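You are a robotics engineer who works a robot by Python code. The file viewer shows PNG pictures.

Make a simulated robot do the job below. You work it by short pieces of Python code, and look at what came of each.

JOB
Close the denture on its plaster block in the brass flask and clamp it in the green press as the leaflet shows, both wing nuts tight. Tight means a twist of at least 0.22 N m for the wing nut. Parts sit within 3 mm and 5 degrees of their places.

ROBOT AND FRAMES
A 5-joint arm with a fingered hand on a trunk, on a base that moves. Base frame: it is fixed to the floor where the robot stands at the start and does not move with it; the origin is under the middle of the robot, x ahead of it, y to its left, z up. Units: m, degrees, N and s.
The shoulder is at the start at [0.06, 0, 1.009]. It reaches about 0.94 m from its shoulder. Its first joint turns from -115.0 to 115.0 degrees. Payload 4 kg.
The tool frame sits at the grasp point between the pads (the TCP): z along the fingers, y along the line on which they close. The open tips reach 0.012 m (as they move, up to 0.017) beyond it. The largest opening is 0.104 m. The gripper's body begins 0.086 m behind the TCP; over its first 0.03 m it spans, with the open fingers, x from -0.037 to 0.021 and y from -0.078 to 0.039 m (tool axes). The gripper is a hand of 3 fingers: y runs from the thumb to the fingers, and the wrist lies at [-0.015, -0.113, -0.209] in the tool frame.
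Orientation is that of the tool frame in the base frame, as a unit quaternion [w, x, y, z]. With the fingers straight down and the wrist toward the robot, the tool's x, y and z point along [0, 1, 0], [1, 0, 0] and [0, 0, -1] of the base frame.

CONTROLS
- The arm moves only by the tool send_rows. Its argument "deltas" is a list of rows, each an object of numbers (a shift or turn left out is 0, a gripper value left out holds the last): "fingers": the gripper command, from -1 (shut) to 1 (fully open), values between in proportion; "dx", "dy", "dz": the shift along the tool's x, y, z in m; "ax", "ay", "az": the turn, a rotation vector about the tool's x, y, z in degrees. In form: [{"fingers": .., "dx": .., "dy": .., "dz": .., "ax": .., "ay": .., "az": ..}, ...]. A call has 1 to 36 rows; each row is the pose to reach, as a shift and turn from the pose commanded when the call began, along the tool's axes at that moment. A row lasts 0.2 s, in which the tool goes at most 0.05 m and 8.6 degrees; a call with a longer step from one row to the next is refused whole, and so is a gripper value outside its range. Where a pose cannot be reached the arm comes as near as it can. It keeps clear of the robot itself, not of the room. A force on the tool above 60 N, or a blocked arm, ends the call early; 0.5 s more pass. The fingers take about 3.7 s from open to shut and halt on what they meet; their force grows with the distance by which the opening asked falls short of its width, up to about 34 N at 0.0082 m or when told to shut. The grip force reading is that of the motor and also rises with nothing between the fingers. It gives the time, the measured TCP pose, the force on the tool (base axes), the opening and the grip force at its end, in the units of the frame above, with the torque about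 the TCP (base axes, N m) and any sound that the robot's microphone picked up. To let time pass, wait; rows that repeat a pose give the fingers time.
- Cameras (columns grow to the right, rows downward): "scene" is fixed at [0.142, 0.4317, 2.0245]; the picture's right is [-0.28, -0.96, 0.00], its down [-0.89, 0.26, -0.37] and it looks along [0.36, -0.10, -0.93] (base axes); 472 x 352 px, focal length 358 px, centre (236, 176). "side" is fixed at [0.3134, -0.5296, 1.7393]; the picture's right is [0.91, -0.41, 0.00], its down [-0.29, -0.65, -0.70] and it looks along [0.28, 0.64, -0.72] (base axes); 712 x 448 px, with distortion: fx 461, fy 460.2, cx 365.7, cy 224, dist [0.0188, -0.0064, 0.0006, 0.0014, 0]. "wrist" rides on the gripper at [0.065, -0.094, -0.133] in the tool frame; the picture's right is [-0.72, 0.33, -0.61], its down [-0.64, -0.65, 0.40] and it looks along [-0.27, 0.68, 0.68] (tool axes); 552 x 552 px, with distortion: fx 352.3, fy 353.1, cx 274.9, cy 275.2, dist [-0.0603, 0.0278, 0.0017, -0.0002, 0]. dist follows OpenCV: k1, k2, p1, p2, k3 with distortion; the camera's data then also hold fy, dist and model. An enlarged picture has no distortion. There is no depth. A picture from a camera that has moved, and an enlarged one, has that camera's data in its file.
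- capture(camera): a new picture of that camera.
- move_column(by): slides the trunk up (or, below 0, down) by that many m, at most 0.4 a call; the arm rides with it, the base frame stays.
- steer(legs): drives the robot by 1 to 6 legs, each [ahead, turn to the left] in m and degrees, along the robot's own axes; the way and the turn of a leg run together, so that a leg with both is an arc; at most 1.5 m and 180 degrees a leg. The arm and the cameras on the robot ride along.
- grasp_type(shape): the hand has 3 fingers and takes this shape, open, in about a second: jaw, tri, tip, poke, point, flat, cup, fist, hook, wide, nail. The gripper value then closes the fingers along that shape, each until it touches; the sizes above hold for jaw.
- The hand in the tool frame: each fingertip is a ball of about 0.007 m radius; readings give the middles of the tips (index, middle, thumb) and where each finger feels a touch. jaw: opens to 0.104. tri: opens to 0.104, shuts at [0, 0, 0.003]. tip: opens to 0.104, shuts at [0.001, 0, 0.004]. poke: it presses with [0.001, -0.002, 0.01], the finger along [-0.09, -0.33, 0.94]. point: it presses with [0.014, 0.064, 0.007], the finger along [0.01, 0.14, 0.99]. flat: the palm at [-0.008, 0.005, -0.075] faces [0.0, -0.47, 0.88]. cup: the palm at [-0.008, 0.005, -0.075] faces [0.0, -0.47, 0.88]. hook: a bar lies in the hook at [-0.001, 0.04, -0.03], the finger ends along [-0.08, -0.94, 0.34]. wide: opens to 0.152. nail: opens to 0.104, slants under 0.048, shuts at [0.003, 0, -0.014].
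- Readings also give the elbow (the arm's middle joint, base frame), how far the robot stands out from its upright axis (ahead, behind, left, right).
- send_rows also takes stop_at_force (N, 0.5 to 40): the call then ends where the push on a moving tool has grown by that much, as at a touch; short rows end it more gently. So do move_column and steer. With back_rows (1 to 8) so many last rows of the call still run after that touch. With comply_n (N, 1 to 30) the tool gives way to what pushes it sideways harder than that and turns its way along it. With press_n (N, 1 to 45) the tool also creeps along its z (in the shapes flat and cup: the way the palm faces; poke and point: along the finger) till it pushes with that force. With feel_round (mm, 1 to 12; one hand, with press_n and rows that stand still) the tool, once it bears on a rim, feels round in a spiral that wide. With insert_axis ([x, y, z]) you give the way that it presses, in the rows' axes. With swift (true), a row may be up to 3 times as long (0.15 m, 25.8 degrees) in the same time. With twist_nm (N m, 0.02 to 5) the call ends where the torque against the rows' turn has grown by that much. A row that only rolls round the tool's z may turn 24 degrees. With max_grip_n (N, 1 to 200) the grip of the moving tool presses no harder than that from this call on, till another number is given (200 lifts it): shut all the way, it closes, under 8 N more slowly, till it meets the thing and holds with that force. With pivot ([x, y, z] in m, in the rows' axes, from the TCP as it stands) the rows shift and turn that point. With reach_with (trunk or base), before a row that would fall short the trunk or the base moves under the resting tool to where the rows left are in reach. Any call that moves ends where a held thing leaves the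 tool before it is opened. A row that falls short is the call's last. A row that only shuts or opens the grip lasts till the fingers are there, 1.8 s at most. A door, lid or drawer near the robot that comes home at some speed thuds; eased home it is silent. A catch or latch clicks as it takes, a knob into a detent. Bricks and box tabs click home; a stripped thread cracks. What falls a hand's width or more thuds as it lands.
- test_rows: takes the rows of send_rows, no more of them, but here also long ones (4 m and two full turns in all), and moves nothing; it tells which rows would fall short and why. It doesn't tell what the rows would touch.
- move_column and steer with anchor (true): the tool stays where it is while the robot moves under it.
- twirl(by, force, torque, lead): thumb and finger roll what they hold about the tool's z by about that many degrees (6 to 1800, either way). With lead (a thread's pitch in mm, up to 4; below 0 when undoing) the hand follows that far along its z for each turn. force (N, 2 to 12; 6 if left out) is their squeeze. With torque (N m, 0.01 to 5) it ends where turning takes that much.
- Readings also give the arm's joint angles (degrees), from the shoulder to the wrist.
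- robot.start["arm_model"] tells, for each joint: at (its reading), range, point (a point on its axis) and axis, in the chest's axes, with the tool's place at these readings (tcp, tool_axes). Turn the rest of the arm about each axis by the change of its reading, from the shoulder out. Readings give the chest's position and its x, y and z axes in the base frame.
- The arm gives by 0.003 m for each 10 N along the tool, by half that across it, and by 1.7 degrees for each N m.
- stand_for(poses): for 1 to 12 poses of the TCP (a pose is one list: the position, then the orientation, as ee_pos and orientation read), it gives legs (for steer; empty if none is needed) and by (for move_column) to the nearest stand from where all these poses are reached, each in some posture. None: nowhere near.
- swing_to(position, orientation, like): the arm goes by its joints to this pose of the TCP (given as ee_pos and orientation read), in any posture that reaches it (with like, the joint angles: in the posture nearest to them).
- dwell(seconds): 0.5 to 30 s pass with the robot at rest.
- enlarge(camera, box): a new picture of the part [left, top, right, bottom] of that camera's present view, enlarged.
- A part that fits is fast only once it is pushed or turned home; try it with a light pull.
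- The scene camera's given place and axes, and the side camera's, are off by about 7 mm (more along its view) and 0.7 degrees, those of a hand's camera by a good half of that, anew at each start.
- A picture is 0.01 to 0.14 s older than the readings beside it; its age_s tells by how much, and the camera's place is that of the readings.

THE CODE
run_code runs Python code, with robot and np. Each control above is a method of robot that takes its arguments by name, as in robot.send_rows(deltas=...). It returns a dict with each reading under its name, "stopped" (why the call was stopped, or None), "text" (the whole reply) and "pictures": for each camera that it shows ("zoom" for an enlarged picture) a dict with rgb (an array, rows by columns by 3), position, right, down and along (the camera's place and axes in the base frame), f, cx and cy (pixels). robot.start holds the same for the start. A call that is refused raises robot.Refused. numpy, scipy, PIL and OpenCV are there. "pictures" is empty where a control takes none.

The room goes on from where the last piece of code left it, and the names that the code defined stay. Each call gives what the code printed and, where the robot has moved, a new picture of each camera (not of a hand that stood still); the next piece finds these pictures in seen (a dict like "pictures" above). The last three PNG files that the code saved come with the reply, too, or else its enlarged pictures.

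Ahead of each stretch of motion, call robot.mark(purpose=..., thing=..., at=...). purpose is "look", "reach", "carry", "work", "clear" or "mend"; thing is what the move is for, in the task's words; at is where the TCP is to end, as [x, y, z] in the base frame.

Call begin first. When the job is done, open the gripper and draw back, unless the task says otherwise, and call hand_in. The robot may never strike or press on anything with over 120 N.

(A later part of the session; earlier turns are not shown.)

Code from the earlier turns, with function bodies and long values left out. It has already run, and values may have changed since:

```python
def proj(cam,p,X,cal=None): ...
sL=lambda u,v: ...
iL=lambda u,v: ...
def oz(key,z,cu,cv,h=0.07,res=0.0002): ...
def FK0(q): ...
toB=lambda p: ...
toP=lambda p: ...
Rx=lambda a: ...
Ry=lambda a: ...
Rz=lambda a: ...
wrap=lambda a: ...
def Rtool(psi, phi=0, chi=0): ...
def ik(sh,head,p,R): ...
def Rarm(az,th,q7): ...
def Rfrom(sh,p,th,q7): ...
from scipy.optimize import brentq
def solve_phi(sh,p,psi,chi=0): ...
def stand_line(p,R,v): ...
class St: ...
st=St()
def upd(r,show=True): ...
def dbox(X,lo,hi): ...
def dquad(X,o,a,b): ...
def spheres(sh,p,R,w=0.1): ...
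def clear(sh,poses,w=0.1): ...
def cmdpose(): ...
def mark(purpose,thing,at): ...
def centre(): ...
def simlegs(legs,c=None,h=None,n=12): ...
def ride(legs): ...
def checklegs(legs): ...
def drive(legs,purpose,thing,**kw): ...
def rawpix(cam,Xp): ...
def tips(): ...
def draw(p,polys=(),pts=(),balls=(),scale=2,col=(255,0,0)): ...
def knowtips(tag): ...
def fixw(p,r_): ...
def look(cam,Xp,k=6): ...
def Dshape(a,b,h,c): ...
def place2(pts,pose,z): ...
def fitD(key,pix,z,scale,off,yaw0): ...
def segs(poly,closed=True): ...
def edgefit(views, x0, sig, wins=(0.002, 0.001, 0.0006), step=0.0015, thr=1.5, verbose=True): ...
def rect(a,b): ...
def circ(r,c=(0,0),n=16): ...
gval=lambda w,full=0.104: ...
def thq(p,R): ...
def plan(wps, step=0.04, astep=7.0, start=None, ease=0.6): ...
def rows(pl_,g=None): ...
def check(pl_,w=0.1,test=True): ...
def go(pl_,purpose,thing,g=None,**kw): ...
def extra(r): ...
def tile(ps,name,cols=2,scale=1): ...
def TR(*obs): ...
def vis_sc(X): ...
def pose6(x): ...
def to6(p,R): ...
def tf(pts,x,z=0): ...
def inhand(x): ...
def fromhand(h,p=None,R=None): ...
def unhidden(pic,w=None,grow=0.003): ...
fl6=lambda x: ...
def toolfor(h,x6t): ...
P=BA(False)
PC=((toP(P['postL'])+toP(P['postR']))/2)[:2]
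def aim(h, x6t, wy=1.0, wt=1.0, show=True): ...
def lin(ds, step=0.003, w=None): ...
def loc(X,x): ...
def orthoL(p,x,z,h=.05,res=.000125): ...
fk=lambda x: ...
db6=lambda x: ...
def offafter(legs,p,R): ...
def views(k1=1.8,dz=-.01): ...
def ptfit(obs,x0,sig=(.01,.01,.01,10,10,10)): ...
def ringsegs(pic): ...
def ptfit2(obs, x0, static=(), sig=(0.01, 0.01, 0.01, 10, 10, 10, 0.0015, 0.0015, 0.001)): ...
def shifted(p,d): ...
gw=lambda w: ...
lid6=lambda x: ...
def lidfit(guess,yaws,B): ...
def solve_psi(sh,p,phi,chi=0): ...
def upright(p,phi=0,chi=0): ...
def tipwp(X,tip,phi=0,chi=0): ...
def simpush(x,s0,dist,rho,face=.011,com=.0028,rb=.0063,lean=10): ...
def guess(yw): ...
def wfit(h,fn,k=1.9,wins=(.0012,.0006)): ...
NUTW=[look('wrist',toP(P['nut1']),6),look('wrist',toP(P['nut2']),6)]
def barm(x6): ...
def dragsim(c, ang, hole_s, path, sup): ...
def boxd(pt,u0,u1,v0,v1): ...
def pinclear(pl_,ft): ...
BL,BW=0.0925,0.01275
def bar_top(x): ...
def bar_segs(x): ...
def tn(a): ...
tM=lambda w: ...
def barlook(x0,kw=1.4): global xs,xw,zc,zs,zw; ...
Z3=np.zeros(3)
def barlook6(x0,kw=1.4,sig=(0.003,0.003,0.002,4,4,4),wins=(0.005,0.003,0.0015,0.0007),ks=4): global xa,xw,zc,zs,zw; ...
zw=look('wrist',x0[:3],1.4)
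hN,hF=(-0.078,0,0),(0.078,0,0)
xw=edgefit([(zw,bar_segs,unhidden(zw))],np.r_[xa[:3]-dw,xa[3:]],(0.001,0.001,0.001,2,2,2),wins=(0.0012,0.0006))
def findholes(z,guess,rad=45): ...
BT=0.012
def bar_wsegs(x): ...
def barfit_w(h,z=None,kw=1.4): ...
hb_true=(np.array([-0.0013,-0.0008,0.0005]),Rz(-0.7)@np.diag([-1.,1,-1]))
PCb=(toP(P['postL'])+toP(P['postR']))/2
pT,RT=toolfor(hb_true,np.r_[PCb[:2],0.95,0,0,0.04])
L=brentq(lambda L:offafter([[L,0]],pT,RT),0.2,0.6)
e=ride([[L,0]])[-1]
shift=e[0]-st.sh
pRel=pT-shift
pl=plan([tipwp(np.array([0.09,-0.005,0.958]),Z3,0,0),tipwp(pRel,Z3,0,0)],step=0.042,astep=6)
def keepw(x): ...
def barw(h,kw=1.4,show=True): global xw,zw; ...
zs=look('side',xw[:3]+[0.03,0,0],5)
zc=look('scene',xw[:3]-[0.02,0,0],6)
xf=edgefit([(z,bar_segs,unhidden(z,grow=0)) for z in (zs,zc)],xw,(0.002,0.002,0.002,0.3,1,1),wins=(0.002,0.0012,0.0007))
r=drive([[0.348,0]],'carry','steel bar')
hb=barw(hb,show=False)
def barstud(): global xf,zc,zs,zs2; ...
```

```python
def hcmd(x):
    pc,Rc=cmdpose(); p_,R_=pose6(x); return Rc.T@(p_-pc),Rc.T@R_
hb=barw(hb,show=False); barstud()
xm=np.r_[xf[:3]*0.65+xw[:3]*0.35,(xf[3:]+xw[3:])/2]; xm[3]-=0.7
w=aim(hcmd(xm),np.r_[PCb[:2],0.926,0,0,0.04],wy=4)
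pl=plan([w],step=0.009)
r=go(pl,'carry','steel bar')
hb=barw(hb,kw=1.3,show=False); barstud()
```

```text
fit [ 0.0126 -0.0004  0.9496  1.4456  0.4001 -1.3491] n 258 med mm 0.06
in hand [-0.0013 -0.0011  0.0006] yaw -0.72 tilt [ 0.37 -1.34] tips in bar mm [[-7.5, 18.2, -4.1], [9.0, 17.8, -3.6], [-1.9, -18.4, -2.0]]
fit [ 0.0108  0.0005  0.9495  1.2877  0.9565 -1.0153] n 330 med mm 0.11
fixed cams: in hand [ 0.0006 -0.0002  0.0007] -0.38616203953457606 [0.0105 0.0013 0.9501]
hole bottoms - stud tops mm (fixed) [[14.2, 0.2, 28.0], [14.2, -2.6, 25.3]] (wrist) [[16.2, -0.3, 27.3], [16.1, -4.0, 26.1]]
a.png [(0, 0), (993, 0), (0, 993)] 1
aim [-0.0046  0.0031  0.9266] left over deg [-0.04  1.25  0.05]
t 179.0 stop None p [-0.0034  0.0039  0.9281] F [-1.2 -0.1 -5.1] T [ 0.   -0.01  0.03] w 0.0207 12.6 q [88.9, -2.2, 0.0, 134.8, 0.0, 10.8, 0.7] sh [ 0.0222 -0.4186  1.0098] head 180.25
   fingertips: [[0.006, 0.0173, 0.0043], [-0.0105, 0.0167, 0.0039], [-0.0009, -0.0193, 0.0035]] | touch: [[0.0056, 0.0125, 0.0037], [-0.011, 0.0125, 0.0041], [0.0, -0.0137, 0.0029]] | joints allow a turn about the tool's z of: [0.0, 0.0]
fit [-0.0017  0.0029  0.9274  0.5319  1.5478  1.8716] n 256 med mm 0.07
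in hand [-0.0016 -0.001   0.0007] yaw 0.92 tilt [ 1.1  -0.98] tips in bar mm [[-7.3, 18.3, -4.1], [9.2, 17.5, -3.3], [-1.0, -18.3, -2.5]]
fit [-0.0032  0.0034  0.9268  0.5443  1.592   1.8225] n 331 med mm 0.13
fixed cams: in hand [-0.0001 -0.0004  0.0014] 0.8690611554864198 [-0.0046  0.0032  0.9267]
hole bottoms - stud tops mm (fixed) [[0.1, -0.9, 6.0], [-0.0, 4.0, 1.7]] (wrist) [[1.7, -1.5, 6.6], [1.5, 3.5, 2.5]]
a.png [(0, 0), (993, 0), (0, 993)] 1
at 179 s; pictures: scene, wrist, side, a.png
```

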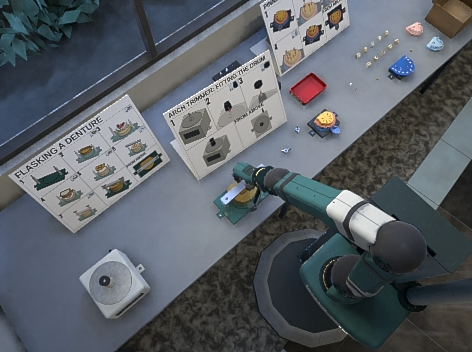

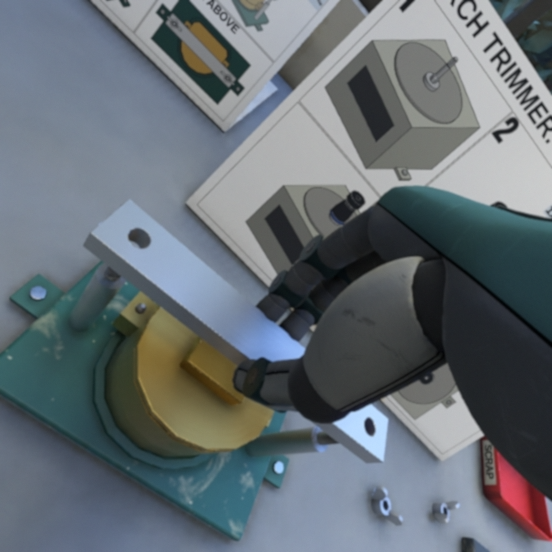

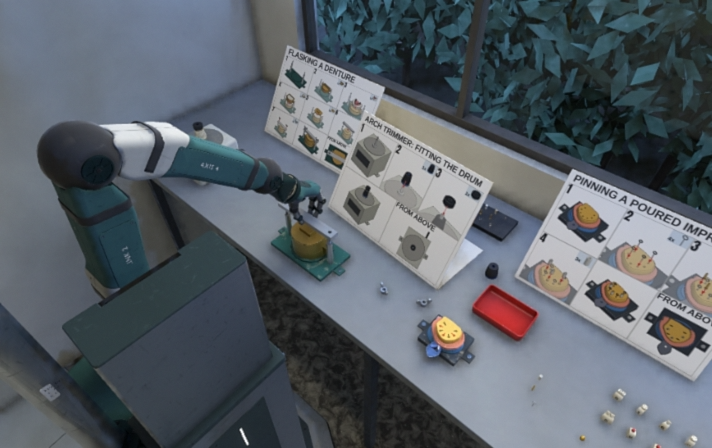

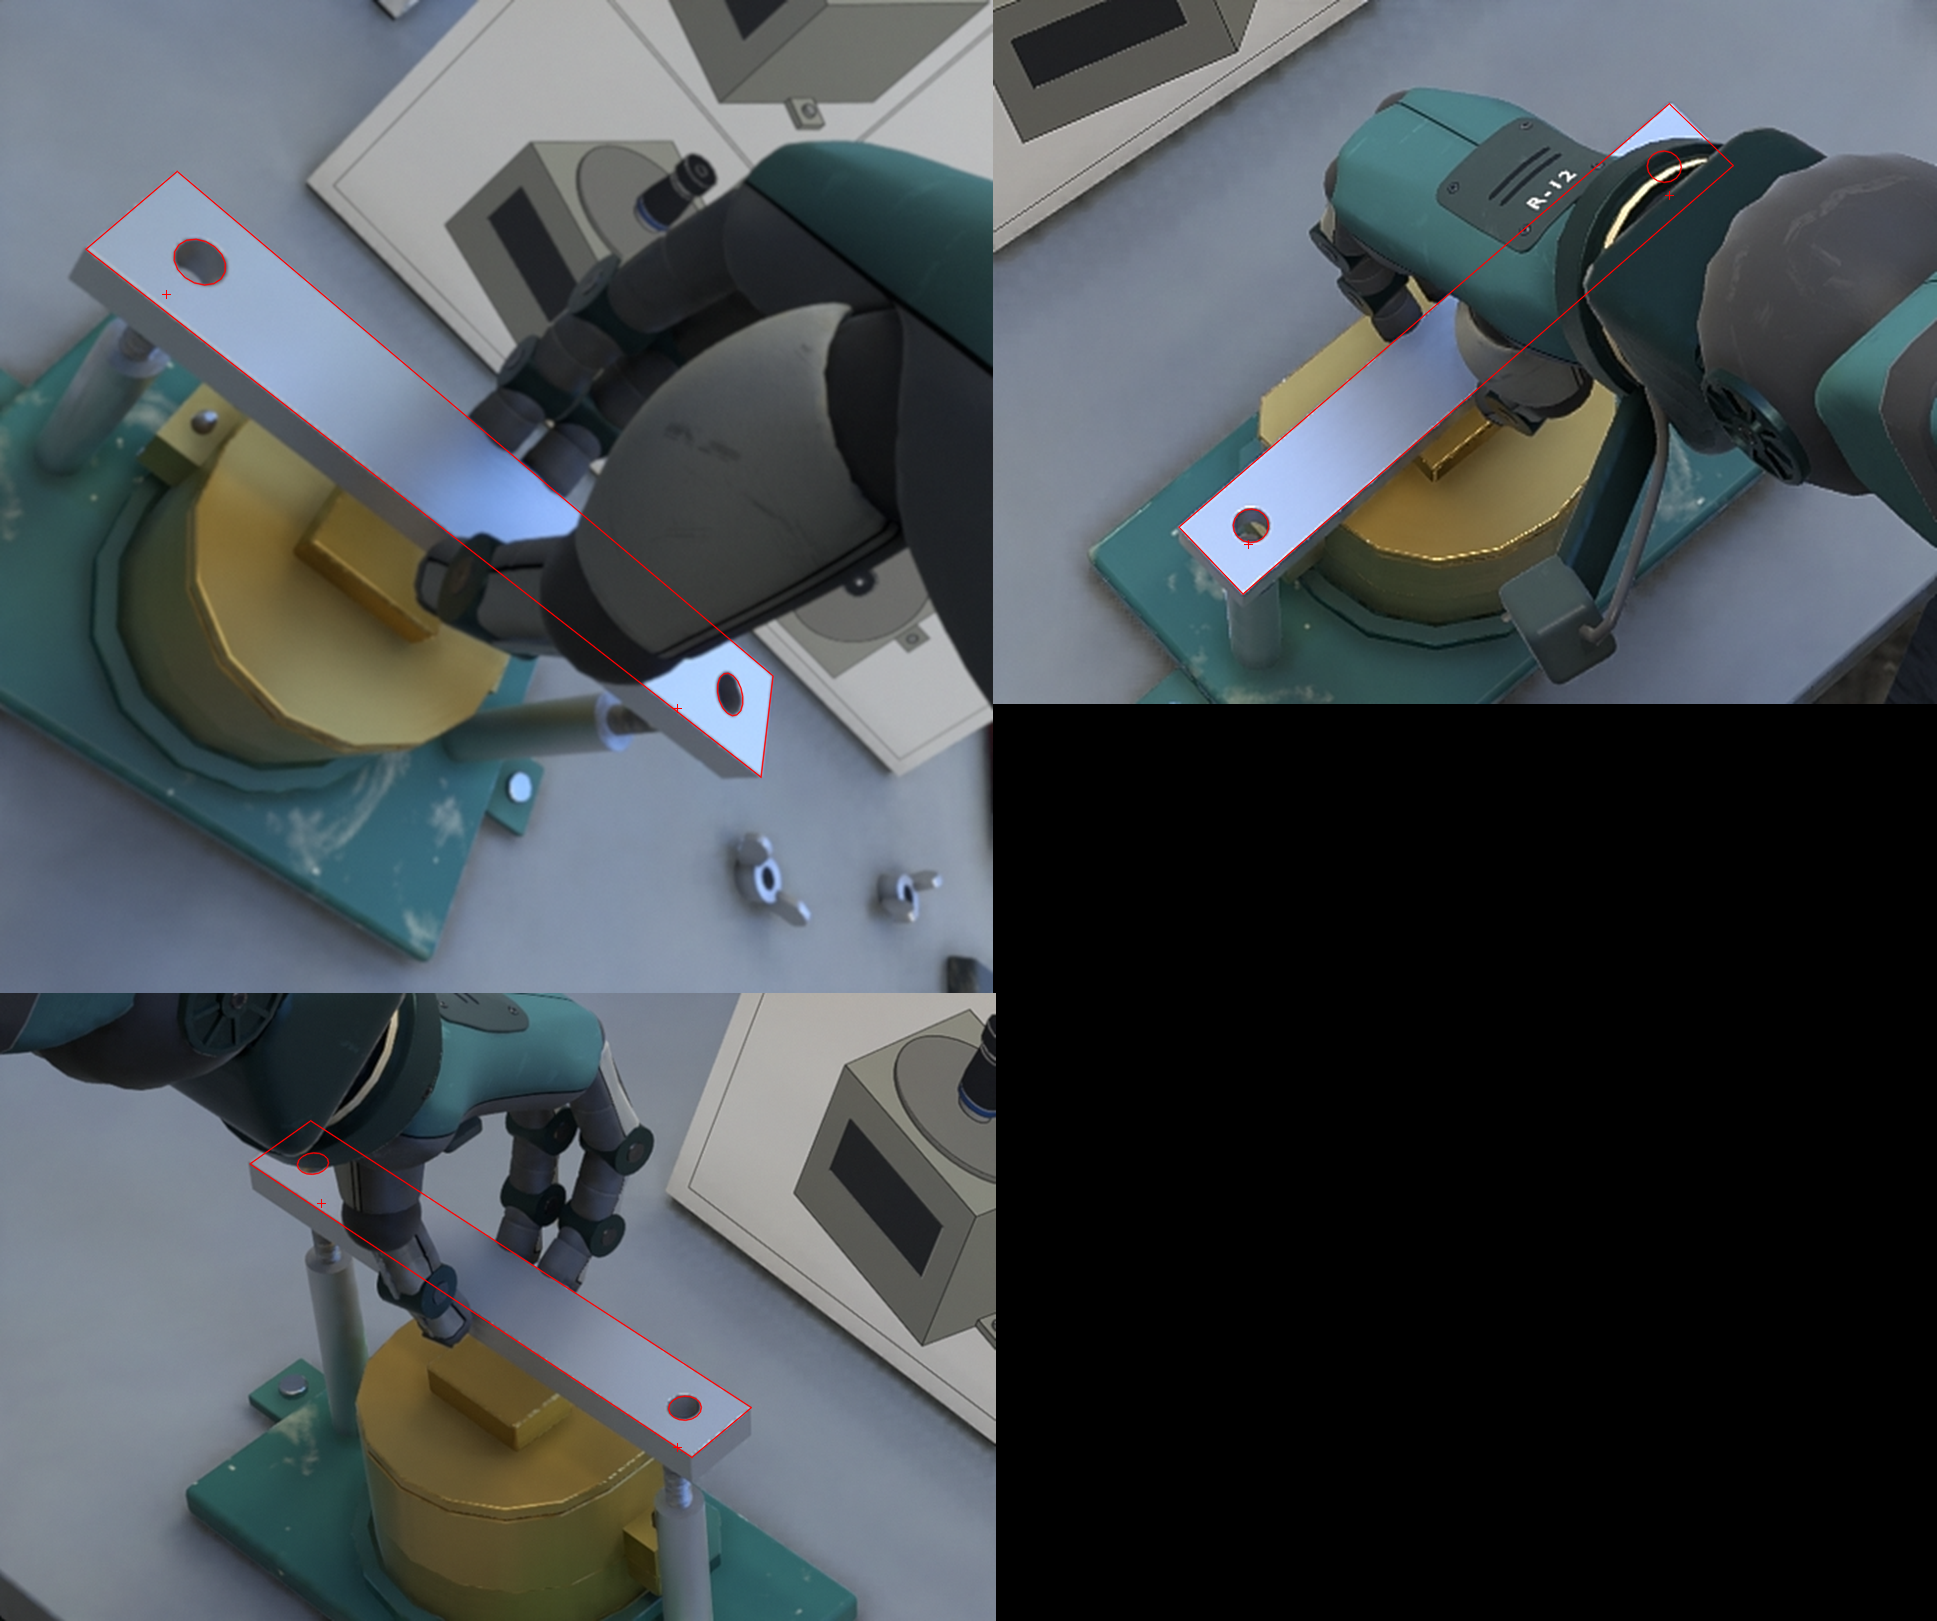

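```python
s=cmdpose(); th,q7=thq(*s)
D=np.array([[-0.0003,-0.0038,0],[-0.0003,-0.0038,-0.001],[-0.0003,-0.0038,-0.003],[-0.0003,-0.0038,-0.0046],[-0.0003,-0.0025,-0.0046],[-0.0003,-0.0009,-0.0046]])
pl=(s,[(s[0]+d,Rfrom(st.sh,s[0]+d,th,q7)) for d in D])
r=go(pl,'carry','steel bar',stop_at_force=6)
hb=barw(hb,kw=1.3,show=False); barstud()
```

```text
t 180.7 stop None p [-0.0044  0.0017  0.9217] F [ 0.6  0.2 -4.3] T [-0.02 -0.01 -0.03] w 0.0207 13.5 q [88.8, -1.8, 0.0, 135.4, 0.0, 9.7, 0.8] sh [ 0.022  -0.4197  1.0084] head 180.25
   fingertips: [[0.006, 0.0173, 0.0043], [-0.0105, 0.0167, 0.0039], [-0.0009, -0.0193, 0.0035]] | touch: [[0.0058, 0.0119, 0.0036], [-0.0109, 0.0119, 0.0046], [-0.0005, -0.014, 0.0024]] | joints allow a turn about the tool's z of: [0.0, 0.0]
fit [-0.0027  0.0007  0.921   0.5095  1.8869  1.3189] n 257 med mm 0.08
in hand [-0.0017 -0.001   0.0007] yaw 0.37 tilt [ 1.45 -0.95] tips in bar mm [[-7.5, 18.3, -4.1], [9.0, 17.6, -3.3], [-0.8, -18.3, -2.6]]
fit [-0.0036  0.0017  0.9212  0.5279  1.8972  1.1889] n 332 med mm 0.14
fixed cams: in hand [-0.0007 -0.      0.0005] 0.2390488458405824 [-0.005   0.0021  0.9221]
hole bottoms - stud tops mm (fixed) [[-0.3, -1.9, 0.9], [-0.5, 1.3, -4.3]] (wrist) [[0.7, -3.0, 0.7], [0.5, 0.5, -4.4]]
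a.png [(0, 0), (993, 0), (0, 993)] 1
at 181 s; pictures: scene, wrist, side, a.png
```

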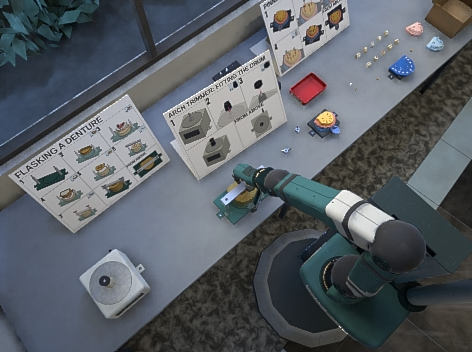

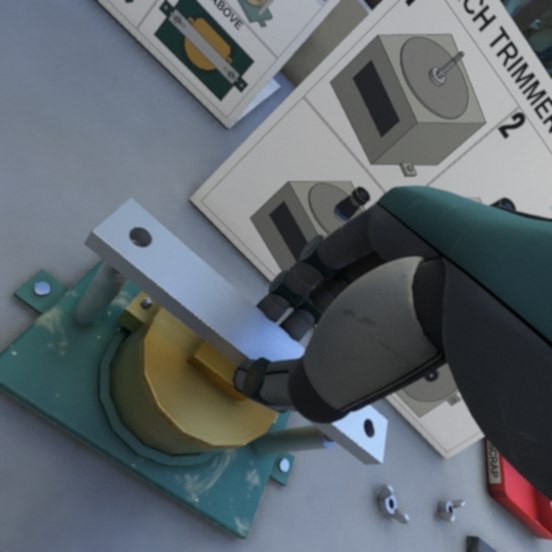

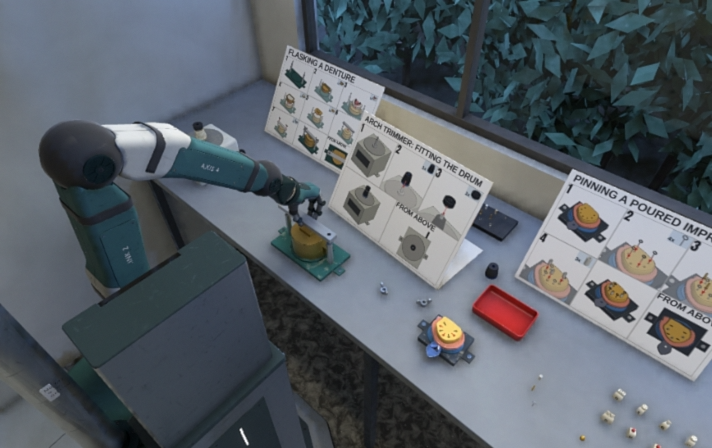

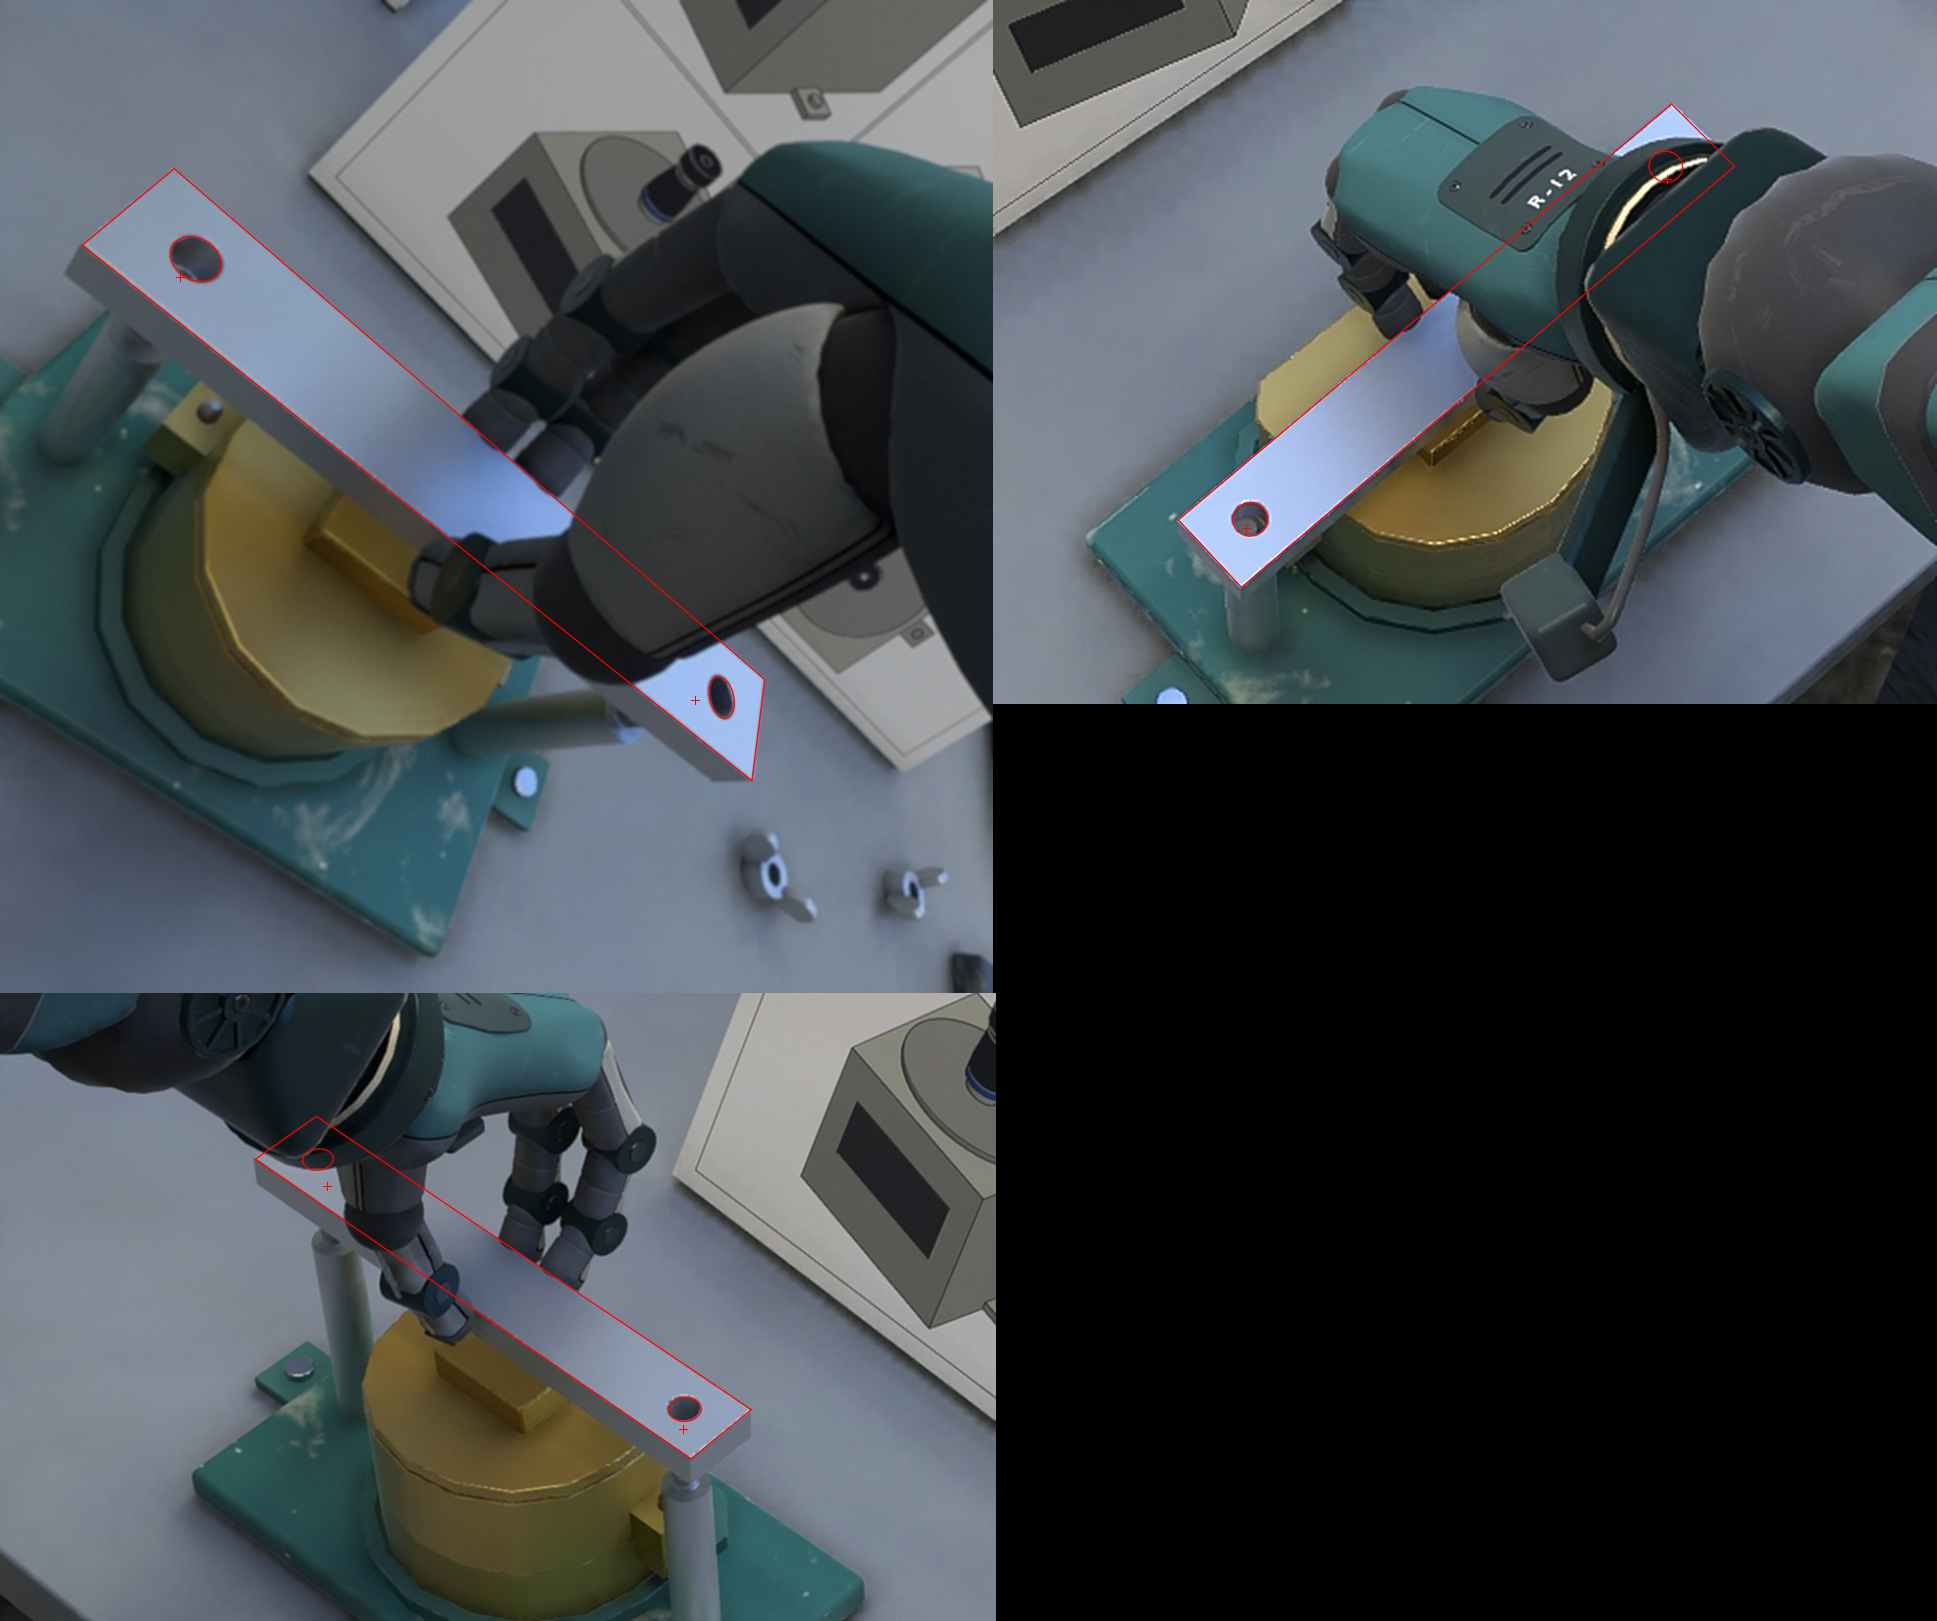

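```python
s=cmdpose(); th,q7=thq(*s)
D=np.array([[0.0002,0.0011,0],[0.0002,0.0011,-0.001],[0.0002,0.0011,-0.003],[0.0002,0.0009,-0.005]]+[[0.0002,0.0004,-z] for z in (0.008,0.0115,0.015,0.018,0.020,0.0215)])
pl=(s,[(s[0]+d,Rfrom(st.sh,s[0]+d,th,q7)) for d in D])
r=go(pl,'carry','steel bar',stop_at_force=6)
hb=barw(hb,kw=1.3,show=False); barstud()
```

```text
t 183.1 stop None p [-0.0037  0.0027  0.9018] F [-0.6 -0.3 -4.4] T [0.01 0.02 0.02] w 0.0201 12.7 q [88.8, 1.0, 0.0, 136.7, 0.0, 5.6, 0.8] sh [ 0.0227 -0.4191  1.0098] head 180.25
   fingertips: [[0.006, 0.0173, 0.0043], [-0.0105, 0.0167, 0.0039], [-0.0009, -0.0193, 0.0035]] | touch: [[0.006, 0.0116, 0.0036], [-0.0111, 0.0112, 0.0039], [-0.0004, -0.0145, 0.0023]] | joints allow a turn about the tool's z of: [0.0, 0.0]
fit [-0.0022  0.0015  0.9012  0.552   0.9157  0.8221] n 248 med mm 0.07
in hand [-0.0015 -0.0012  0.0006] yaw -0.14 tilt [ 0.49 -0.97] tips in bar mm [[-7.5, 18.4, -4.1], [9.0, 17.9, -3.6], [-0.5, -18.1, -2.6]]
fit [-0.0042  0.0022  0.9001  0.8546  1.0404  0.7403] n 325 med mm 0.08
fixed cams: in hand [ 0.0005 -0.0005  0.0017] -0.21694501112116113 [-0.0048  0.0025  0.9006]
hole bottoms - stud tops mm (fixed) [[-0.7, -0.7, -21.3], [-0.8, 1.3, -24.1]] (wrist) [[1.3, -1.5, -20.4], [1.2, 0.7, -22.9]]
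a.png [(0, 0), (993, 0), (0, 993)] 1
at 183 s; pictures: scene, wrist, side, a.png
```

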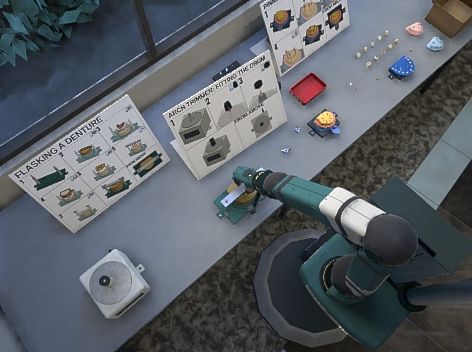

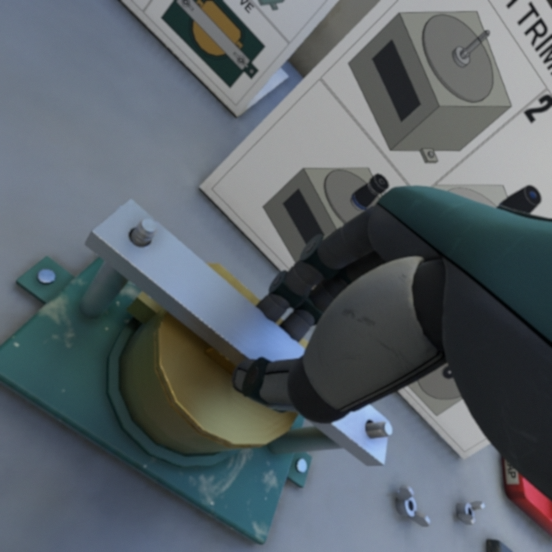

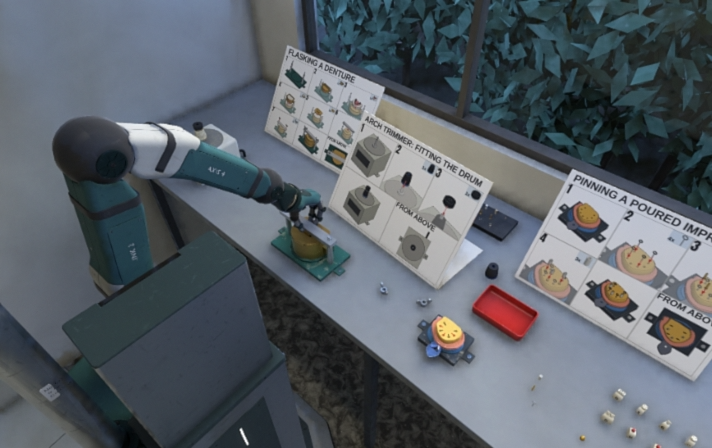

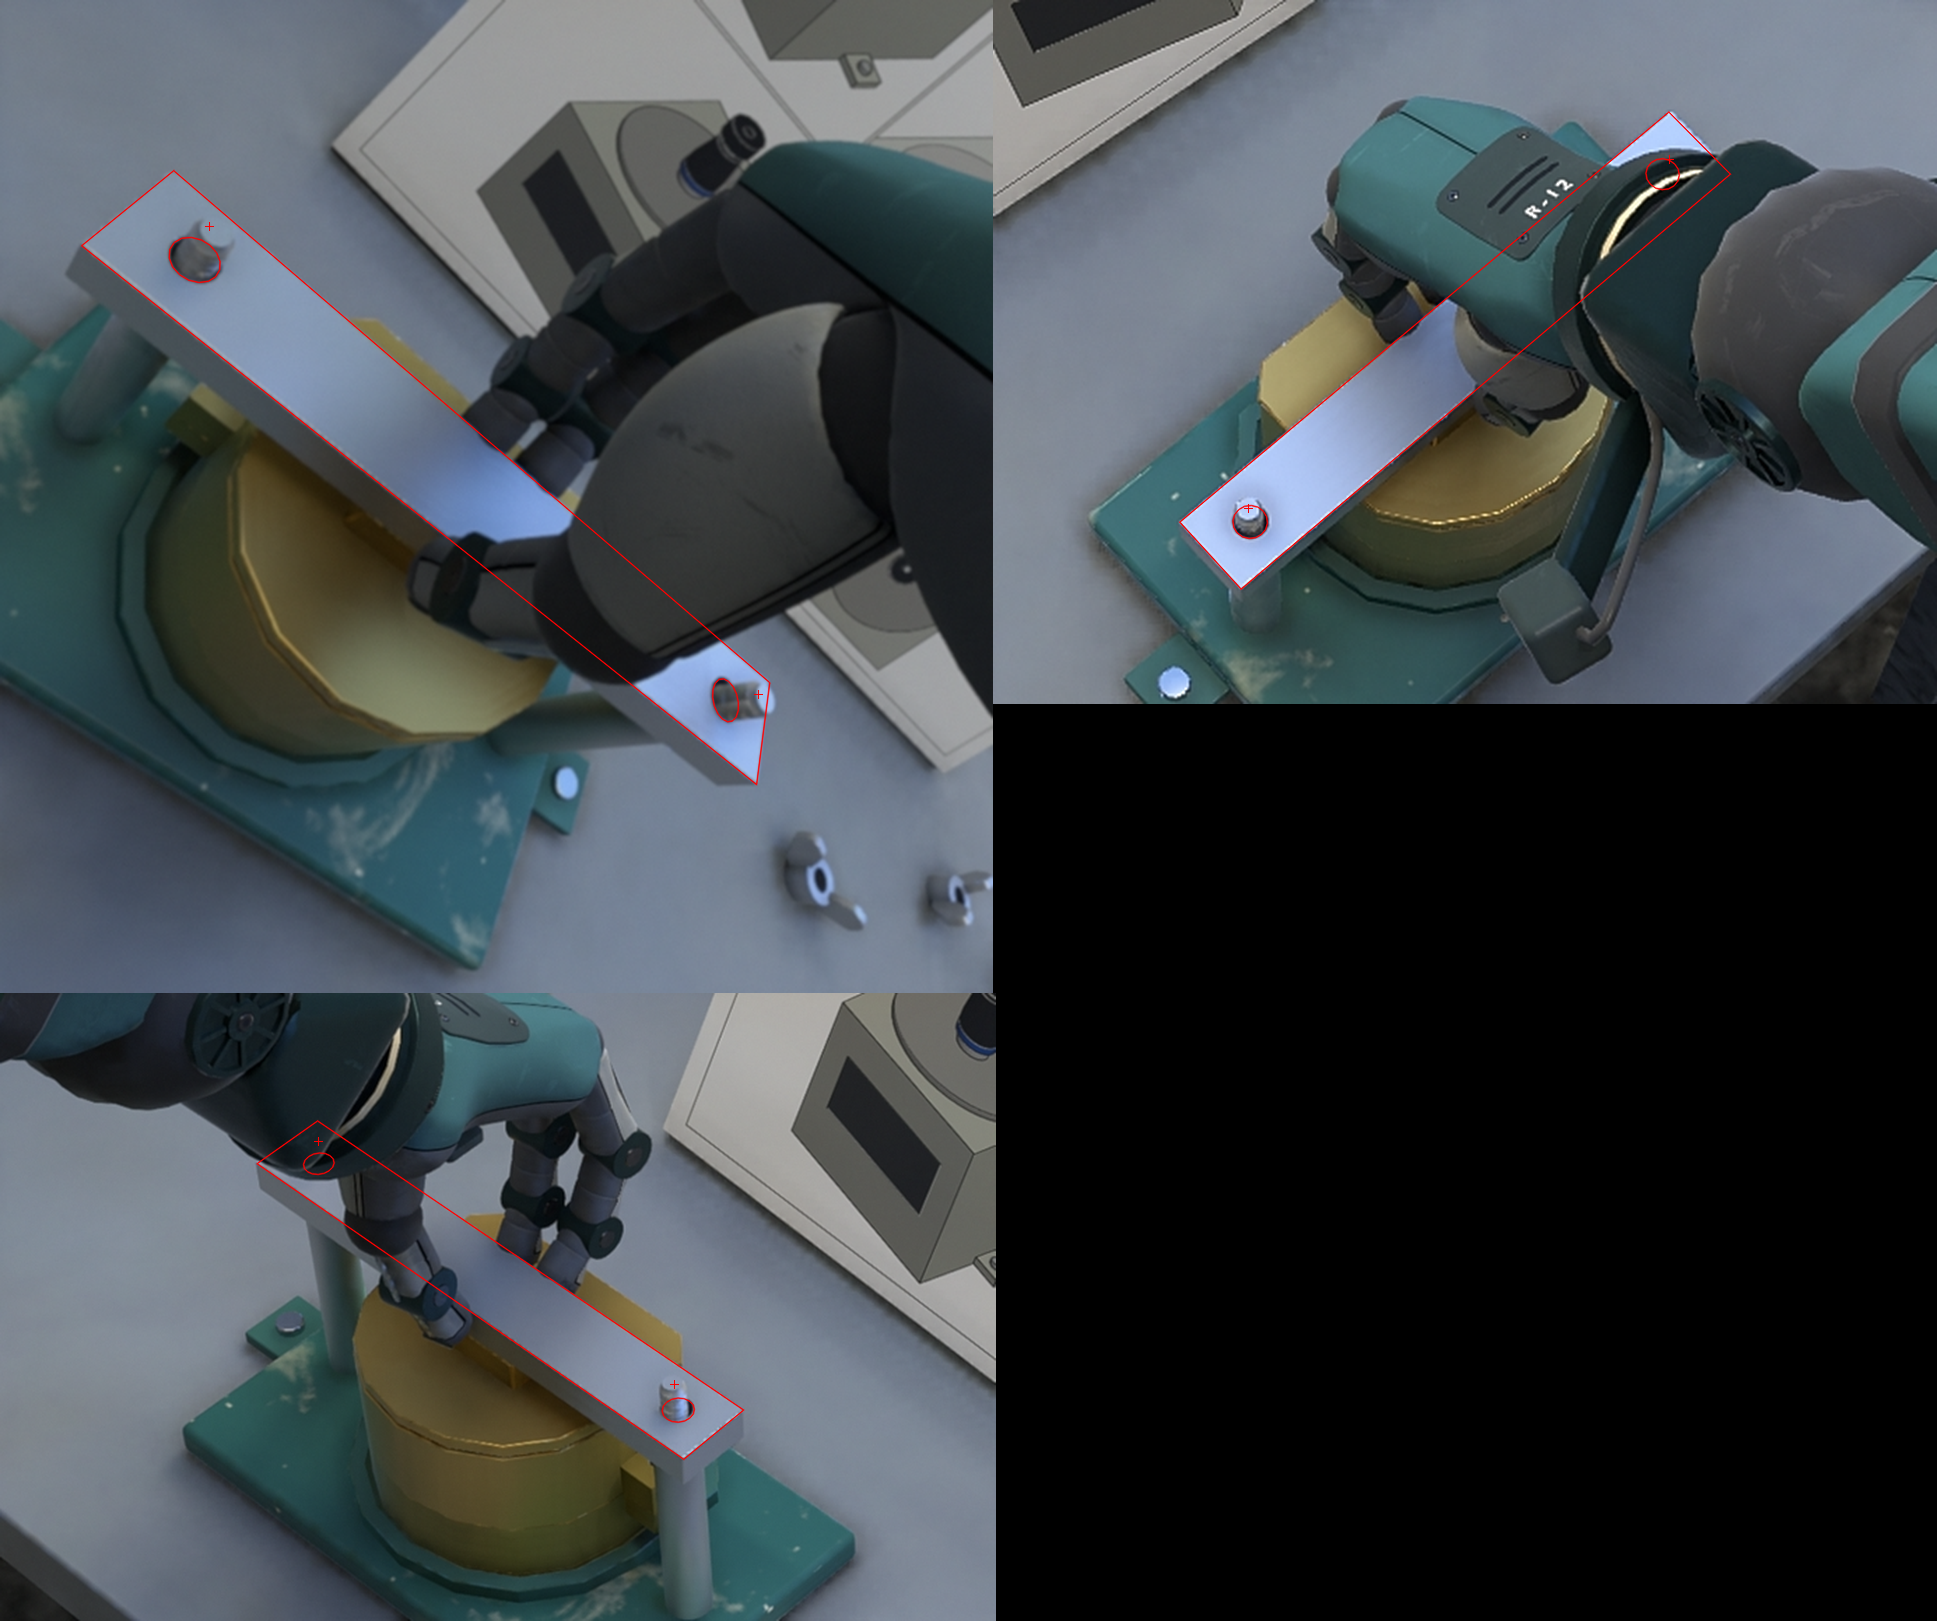

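```python
pl=lin([[0.0004,-0.0003,-0.0042]],step=0.0015)
r=go(pl,'carry','steel bar',stop_at_force=12)
hb=barw(hb,kw=1.3,show=False); barstud()
```

```text
t 184.1 stop None p [-0.0044  0.0017  0.8994] F [-2.  -0.4  2.5] T [ 0.01 -0.04 -0.01] w 0.0205 12.8 q [88.9, 1.4, 0.0, 136.9, 0.0, 4.9, 0.7] sh [ 0.0212 -0.4203  1.0103] head 180.26
   fingertips: [[0.006, 0.0173, 0.0043], [-0.0105, 0.0167, 0.0039], [-0.0009, -0.0193, 0.0035]] | touch: [[0.0063, 0.0123, 0.004], [-0.0115, 0.0115, 0.0042], [0.0004, -0.0136, 0.0025]] | joints allow a turn about the tool's z of: [0.0, 0.0]
fit [-0.0031  0.0004  0.8999  0.9053  0.0397  0.7655] n 246 med mm 0.07
in hand [-0.0013 -0.0014 -0.0005] yaw -0.11 tilt [-0.26 -1.09] tips in bar mm [[-7.4, 18.5, -5.1], [9.1, 18.0, -4.8], [-0.4, -18.0, -3.6]]
fit [-0.0037  0.0019  0.8989  1.5143  0.145   0.7473] n 335 med mm 0.13
fixed cams: in hand [-0.0008  0.0002  0.0005] -0.1251037307459206 [-0.0045  0.0022  0.8965]
hole bottoms - stud tops mm (fixed) [[-0.1, -0.8, -23.8], [-0.1, 1.1, -24.2]] (wrist) [[0.6, -2.5, -23.0], [0.5, -0.5, -23.0]]
a.png [(0, 0), (993, 0), (0, 993)] 1
at 184 s; pictures: scene, wrist, side, a.png
```

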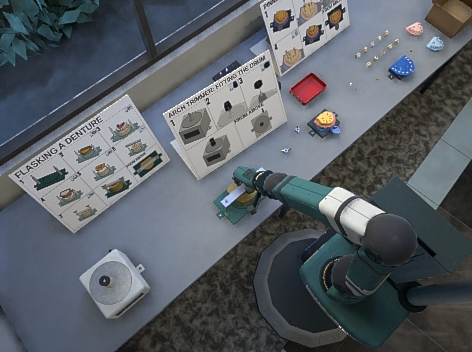

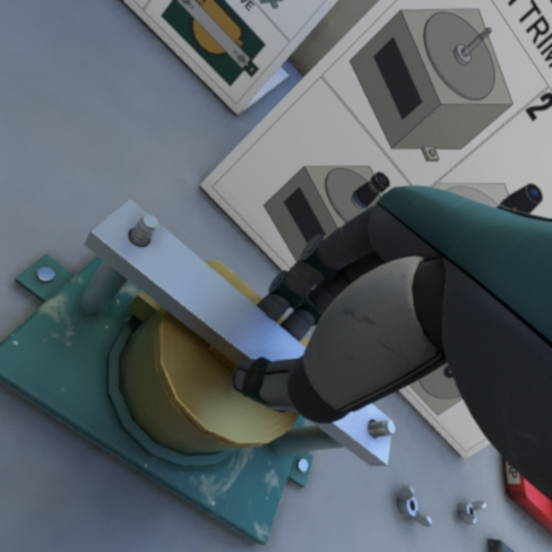

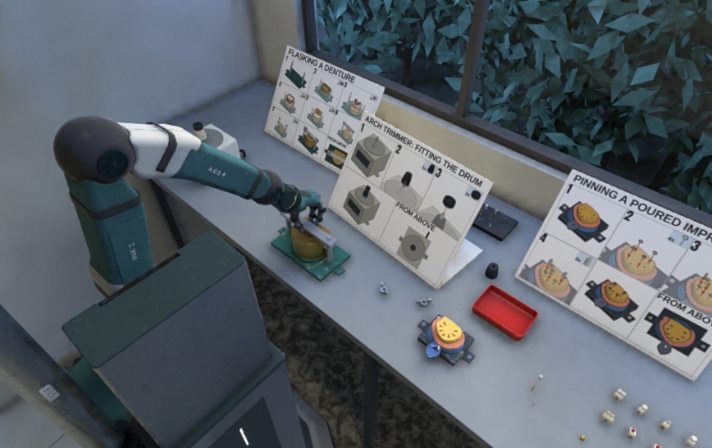

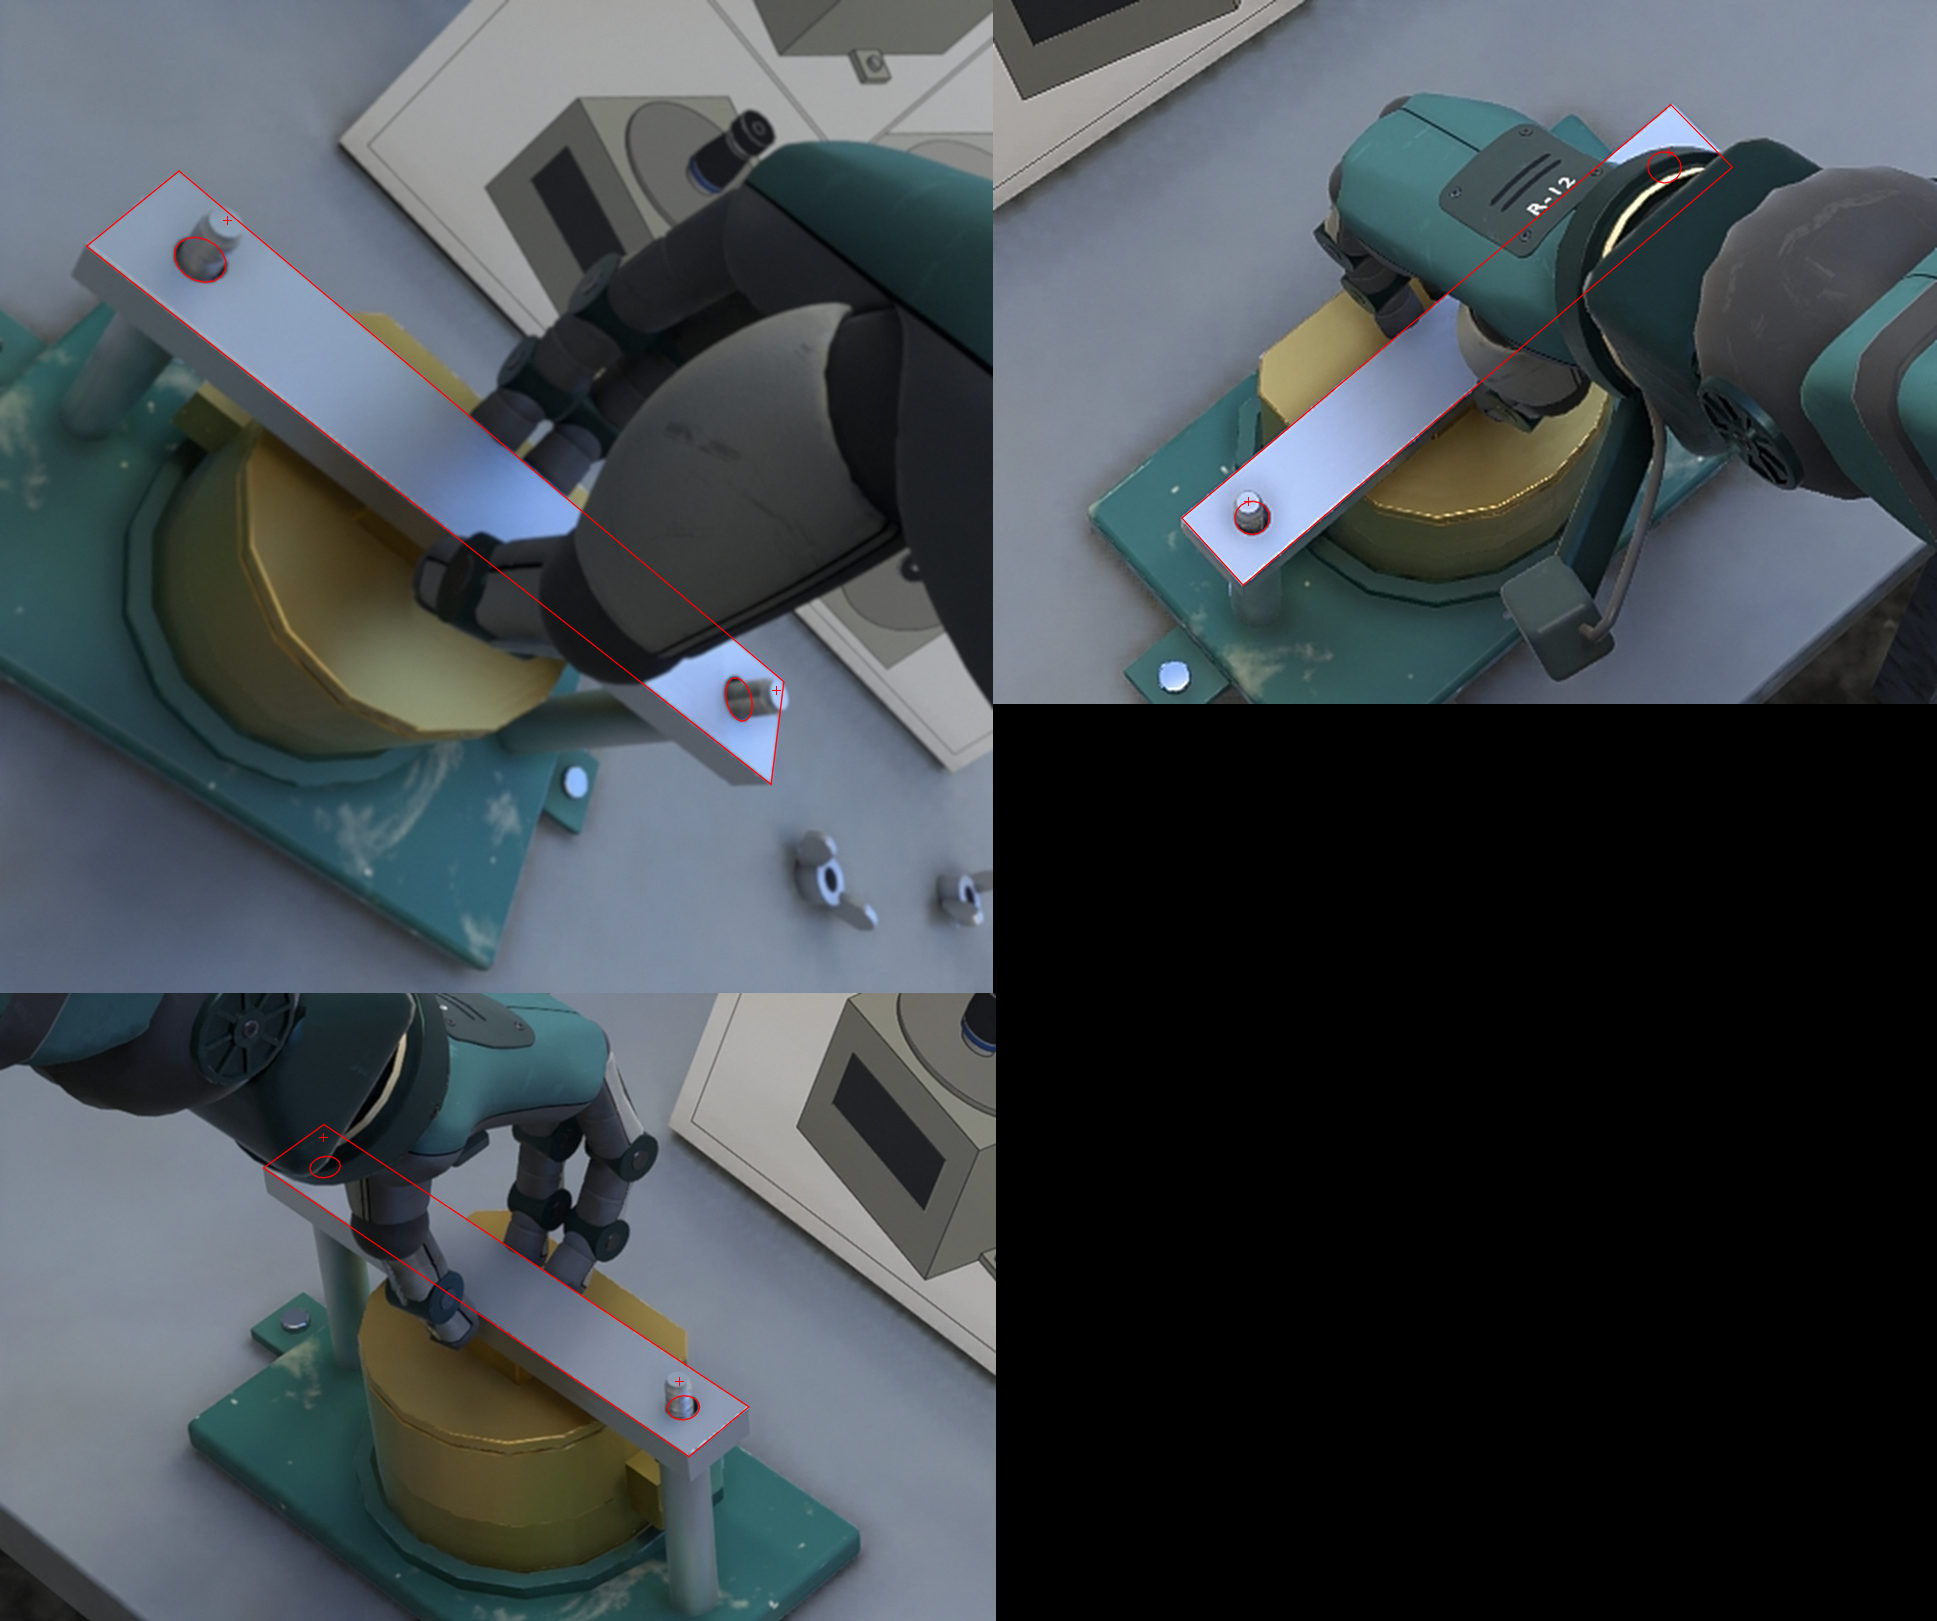

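```python
N1,N2=toP(P['nut1']),toP(P['nut2']); SL,SR=toP(P['postL']),toP(P['postR'])
def crop(z,X,half,scale,polys=(),pts=(),balls=()):
    im=draw(z,polys=polys,pts=pts,balls=balls,scale=scale); u,v=(proj(z['cam'],z,toB(X))+.5)*scale-.5; u,v=int(round(u)),int(round(v))
    im=np.pad(im,((half,half),(half,half),(0,0))); return im[v:v+2*half,u:u+2*half],(u-half,v-half)
zs=look('side',(N1+N2)/2,6); zc=look('scene',(N1+N2)/2,6); zw1=look('wrist',N1,6); zw2=look('wrist',N2,6); zwL=look('wrist',SL-[0,0,0.005],6)
ims=[crop(zs,N1,240,3.5)[0],crop(zc,N1,240,5)[0],crop(zw1,N1,240,1.3)[0],crop(zwL,SL-[0,0,0.005],240,1.6)[0],crop(zs,N2,240,3.5)[0],crop(zc,N2,240,5)[0],crop(zw2,N2,240,1.6)[0]]
tile(ims,'a.png',4)
print(type(NUTW), len(NUTW))
tile([draw(z,scale=1.5) for z in (NUTW if isinstance(NUTW,(list,tuple)) else NUTW.values())],'b.png',2)
```

```text
a.png [(0, 0), (480, 0), (960, 0), (1440, 0), (0, 480), (480, 480), (960, 480)] 1
<class 'list'> 2
b.png [(0, 0), (828, 0)] 1
at 184 s; pictures: a.png, b.png
```

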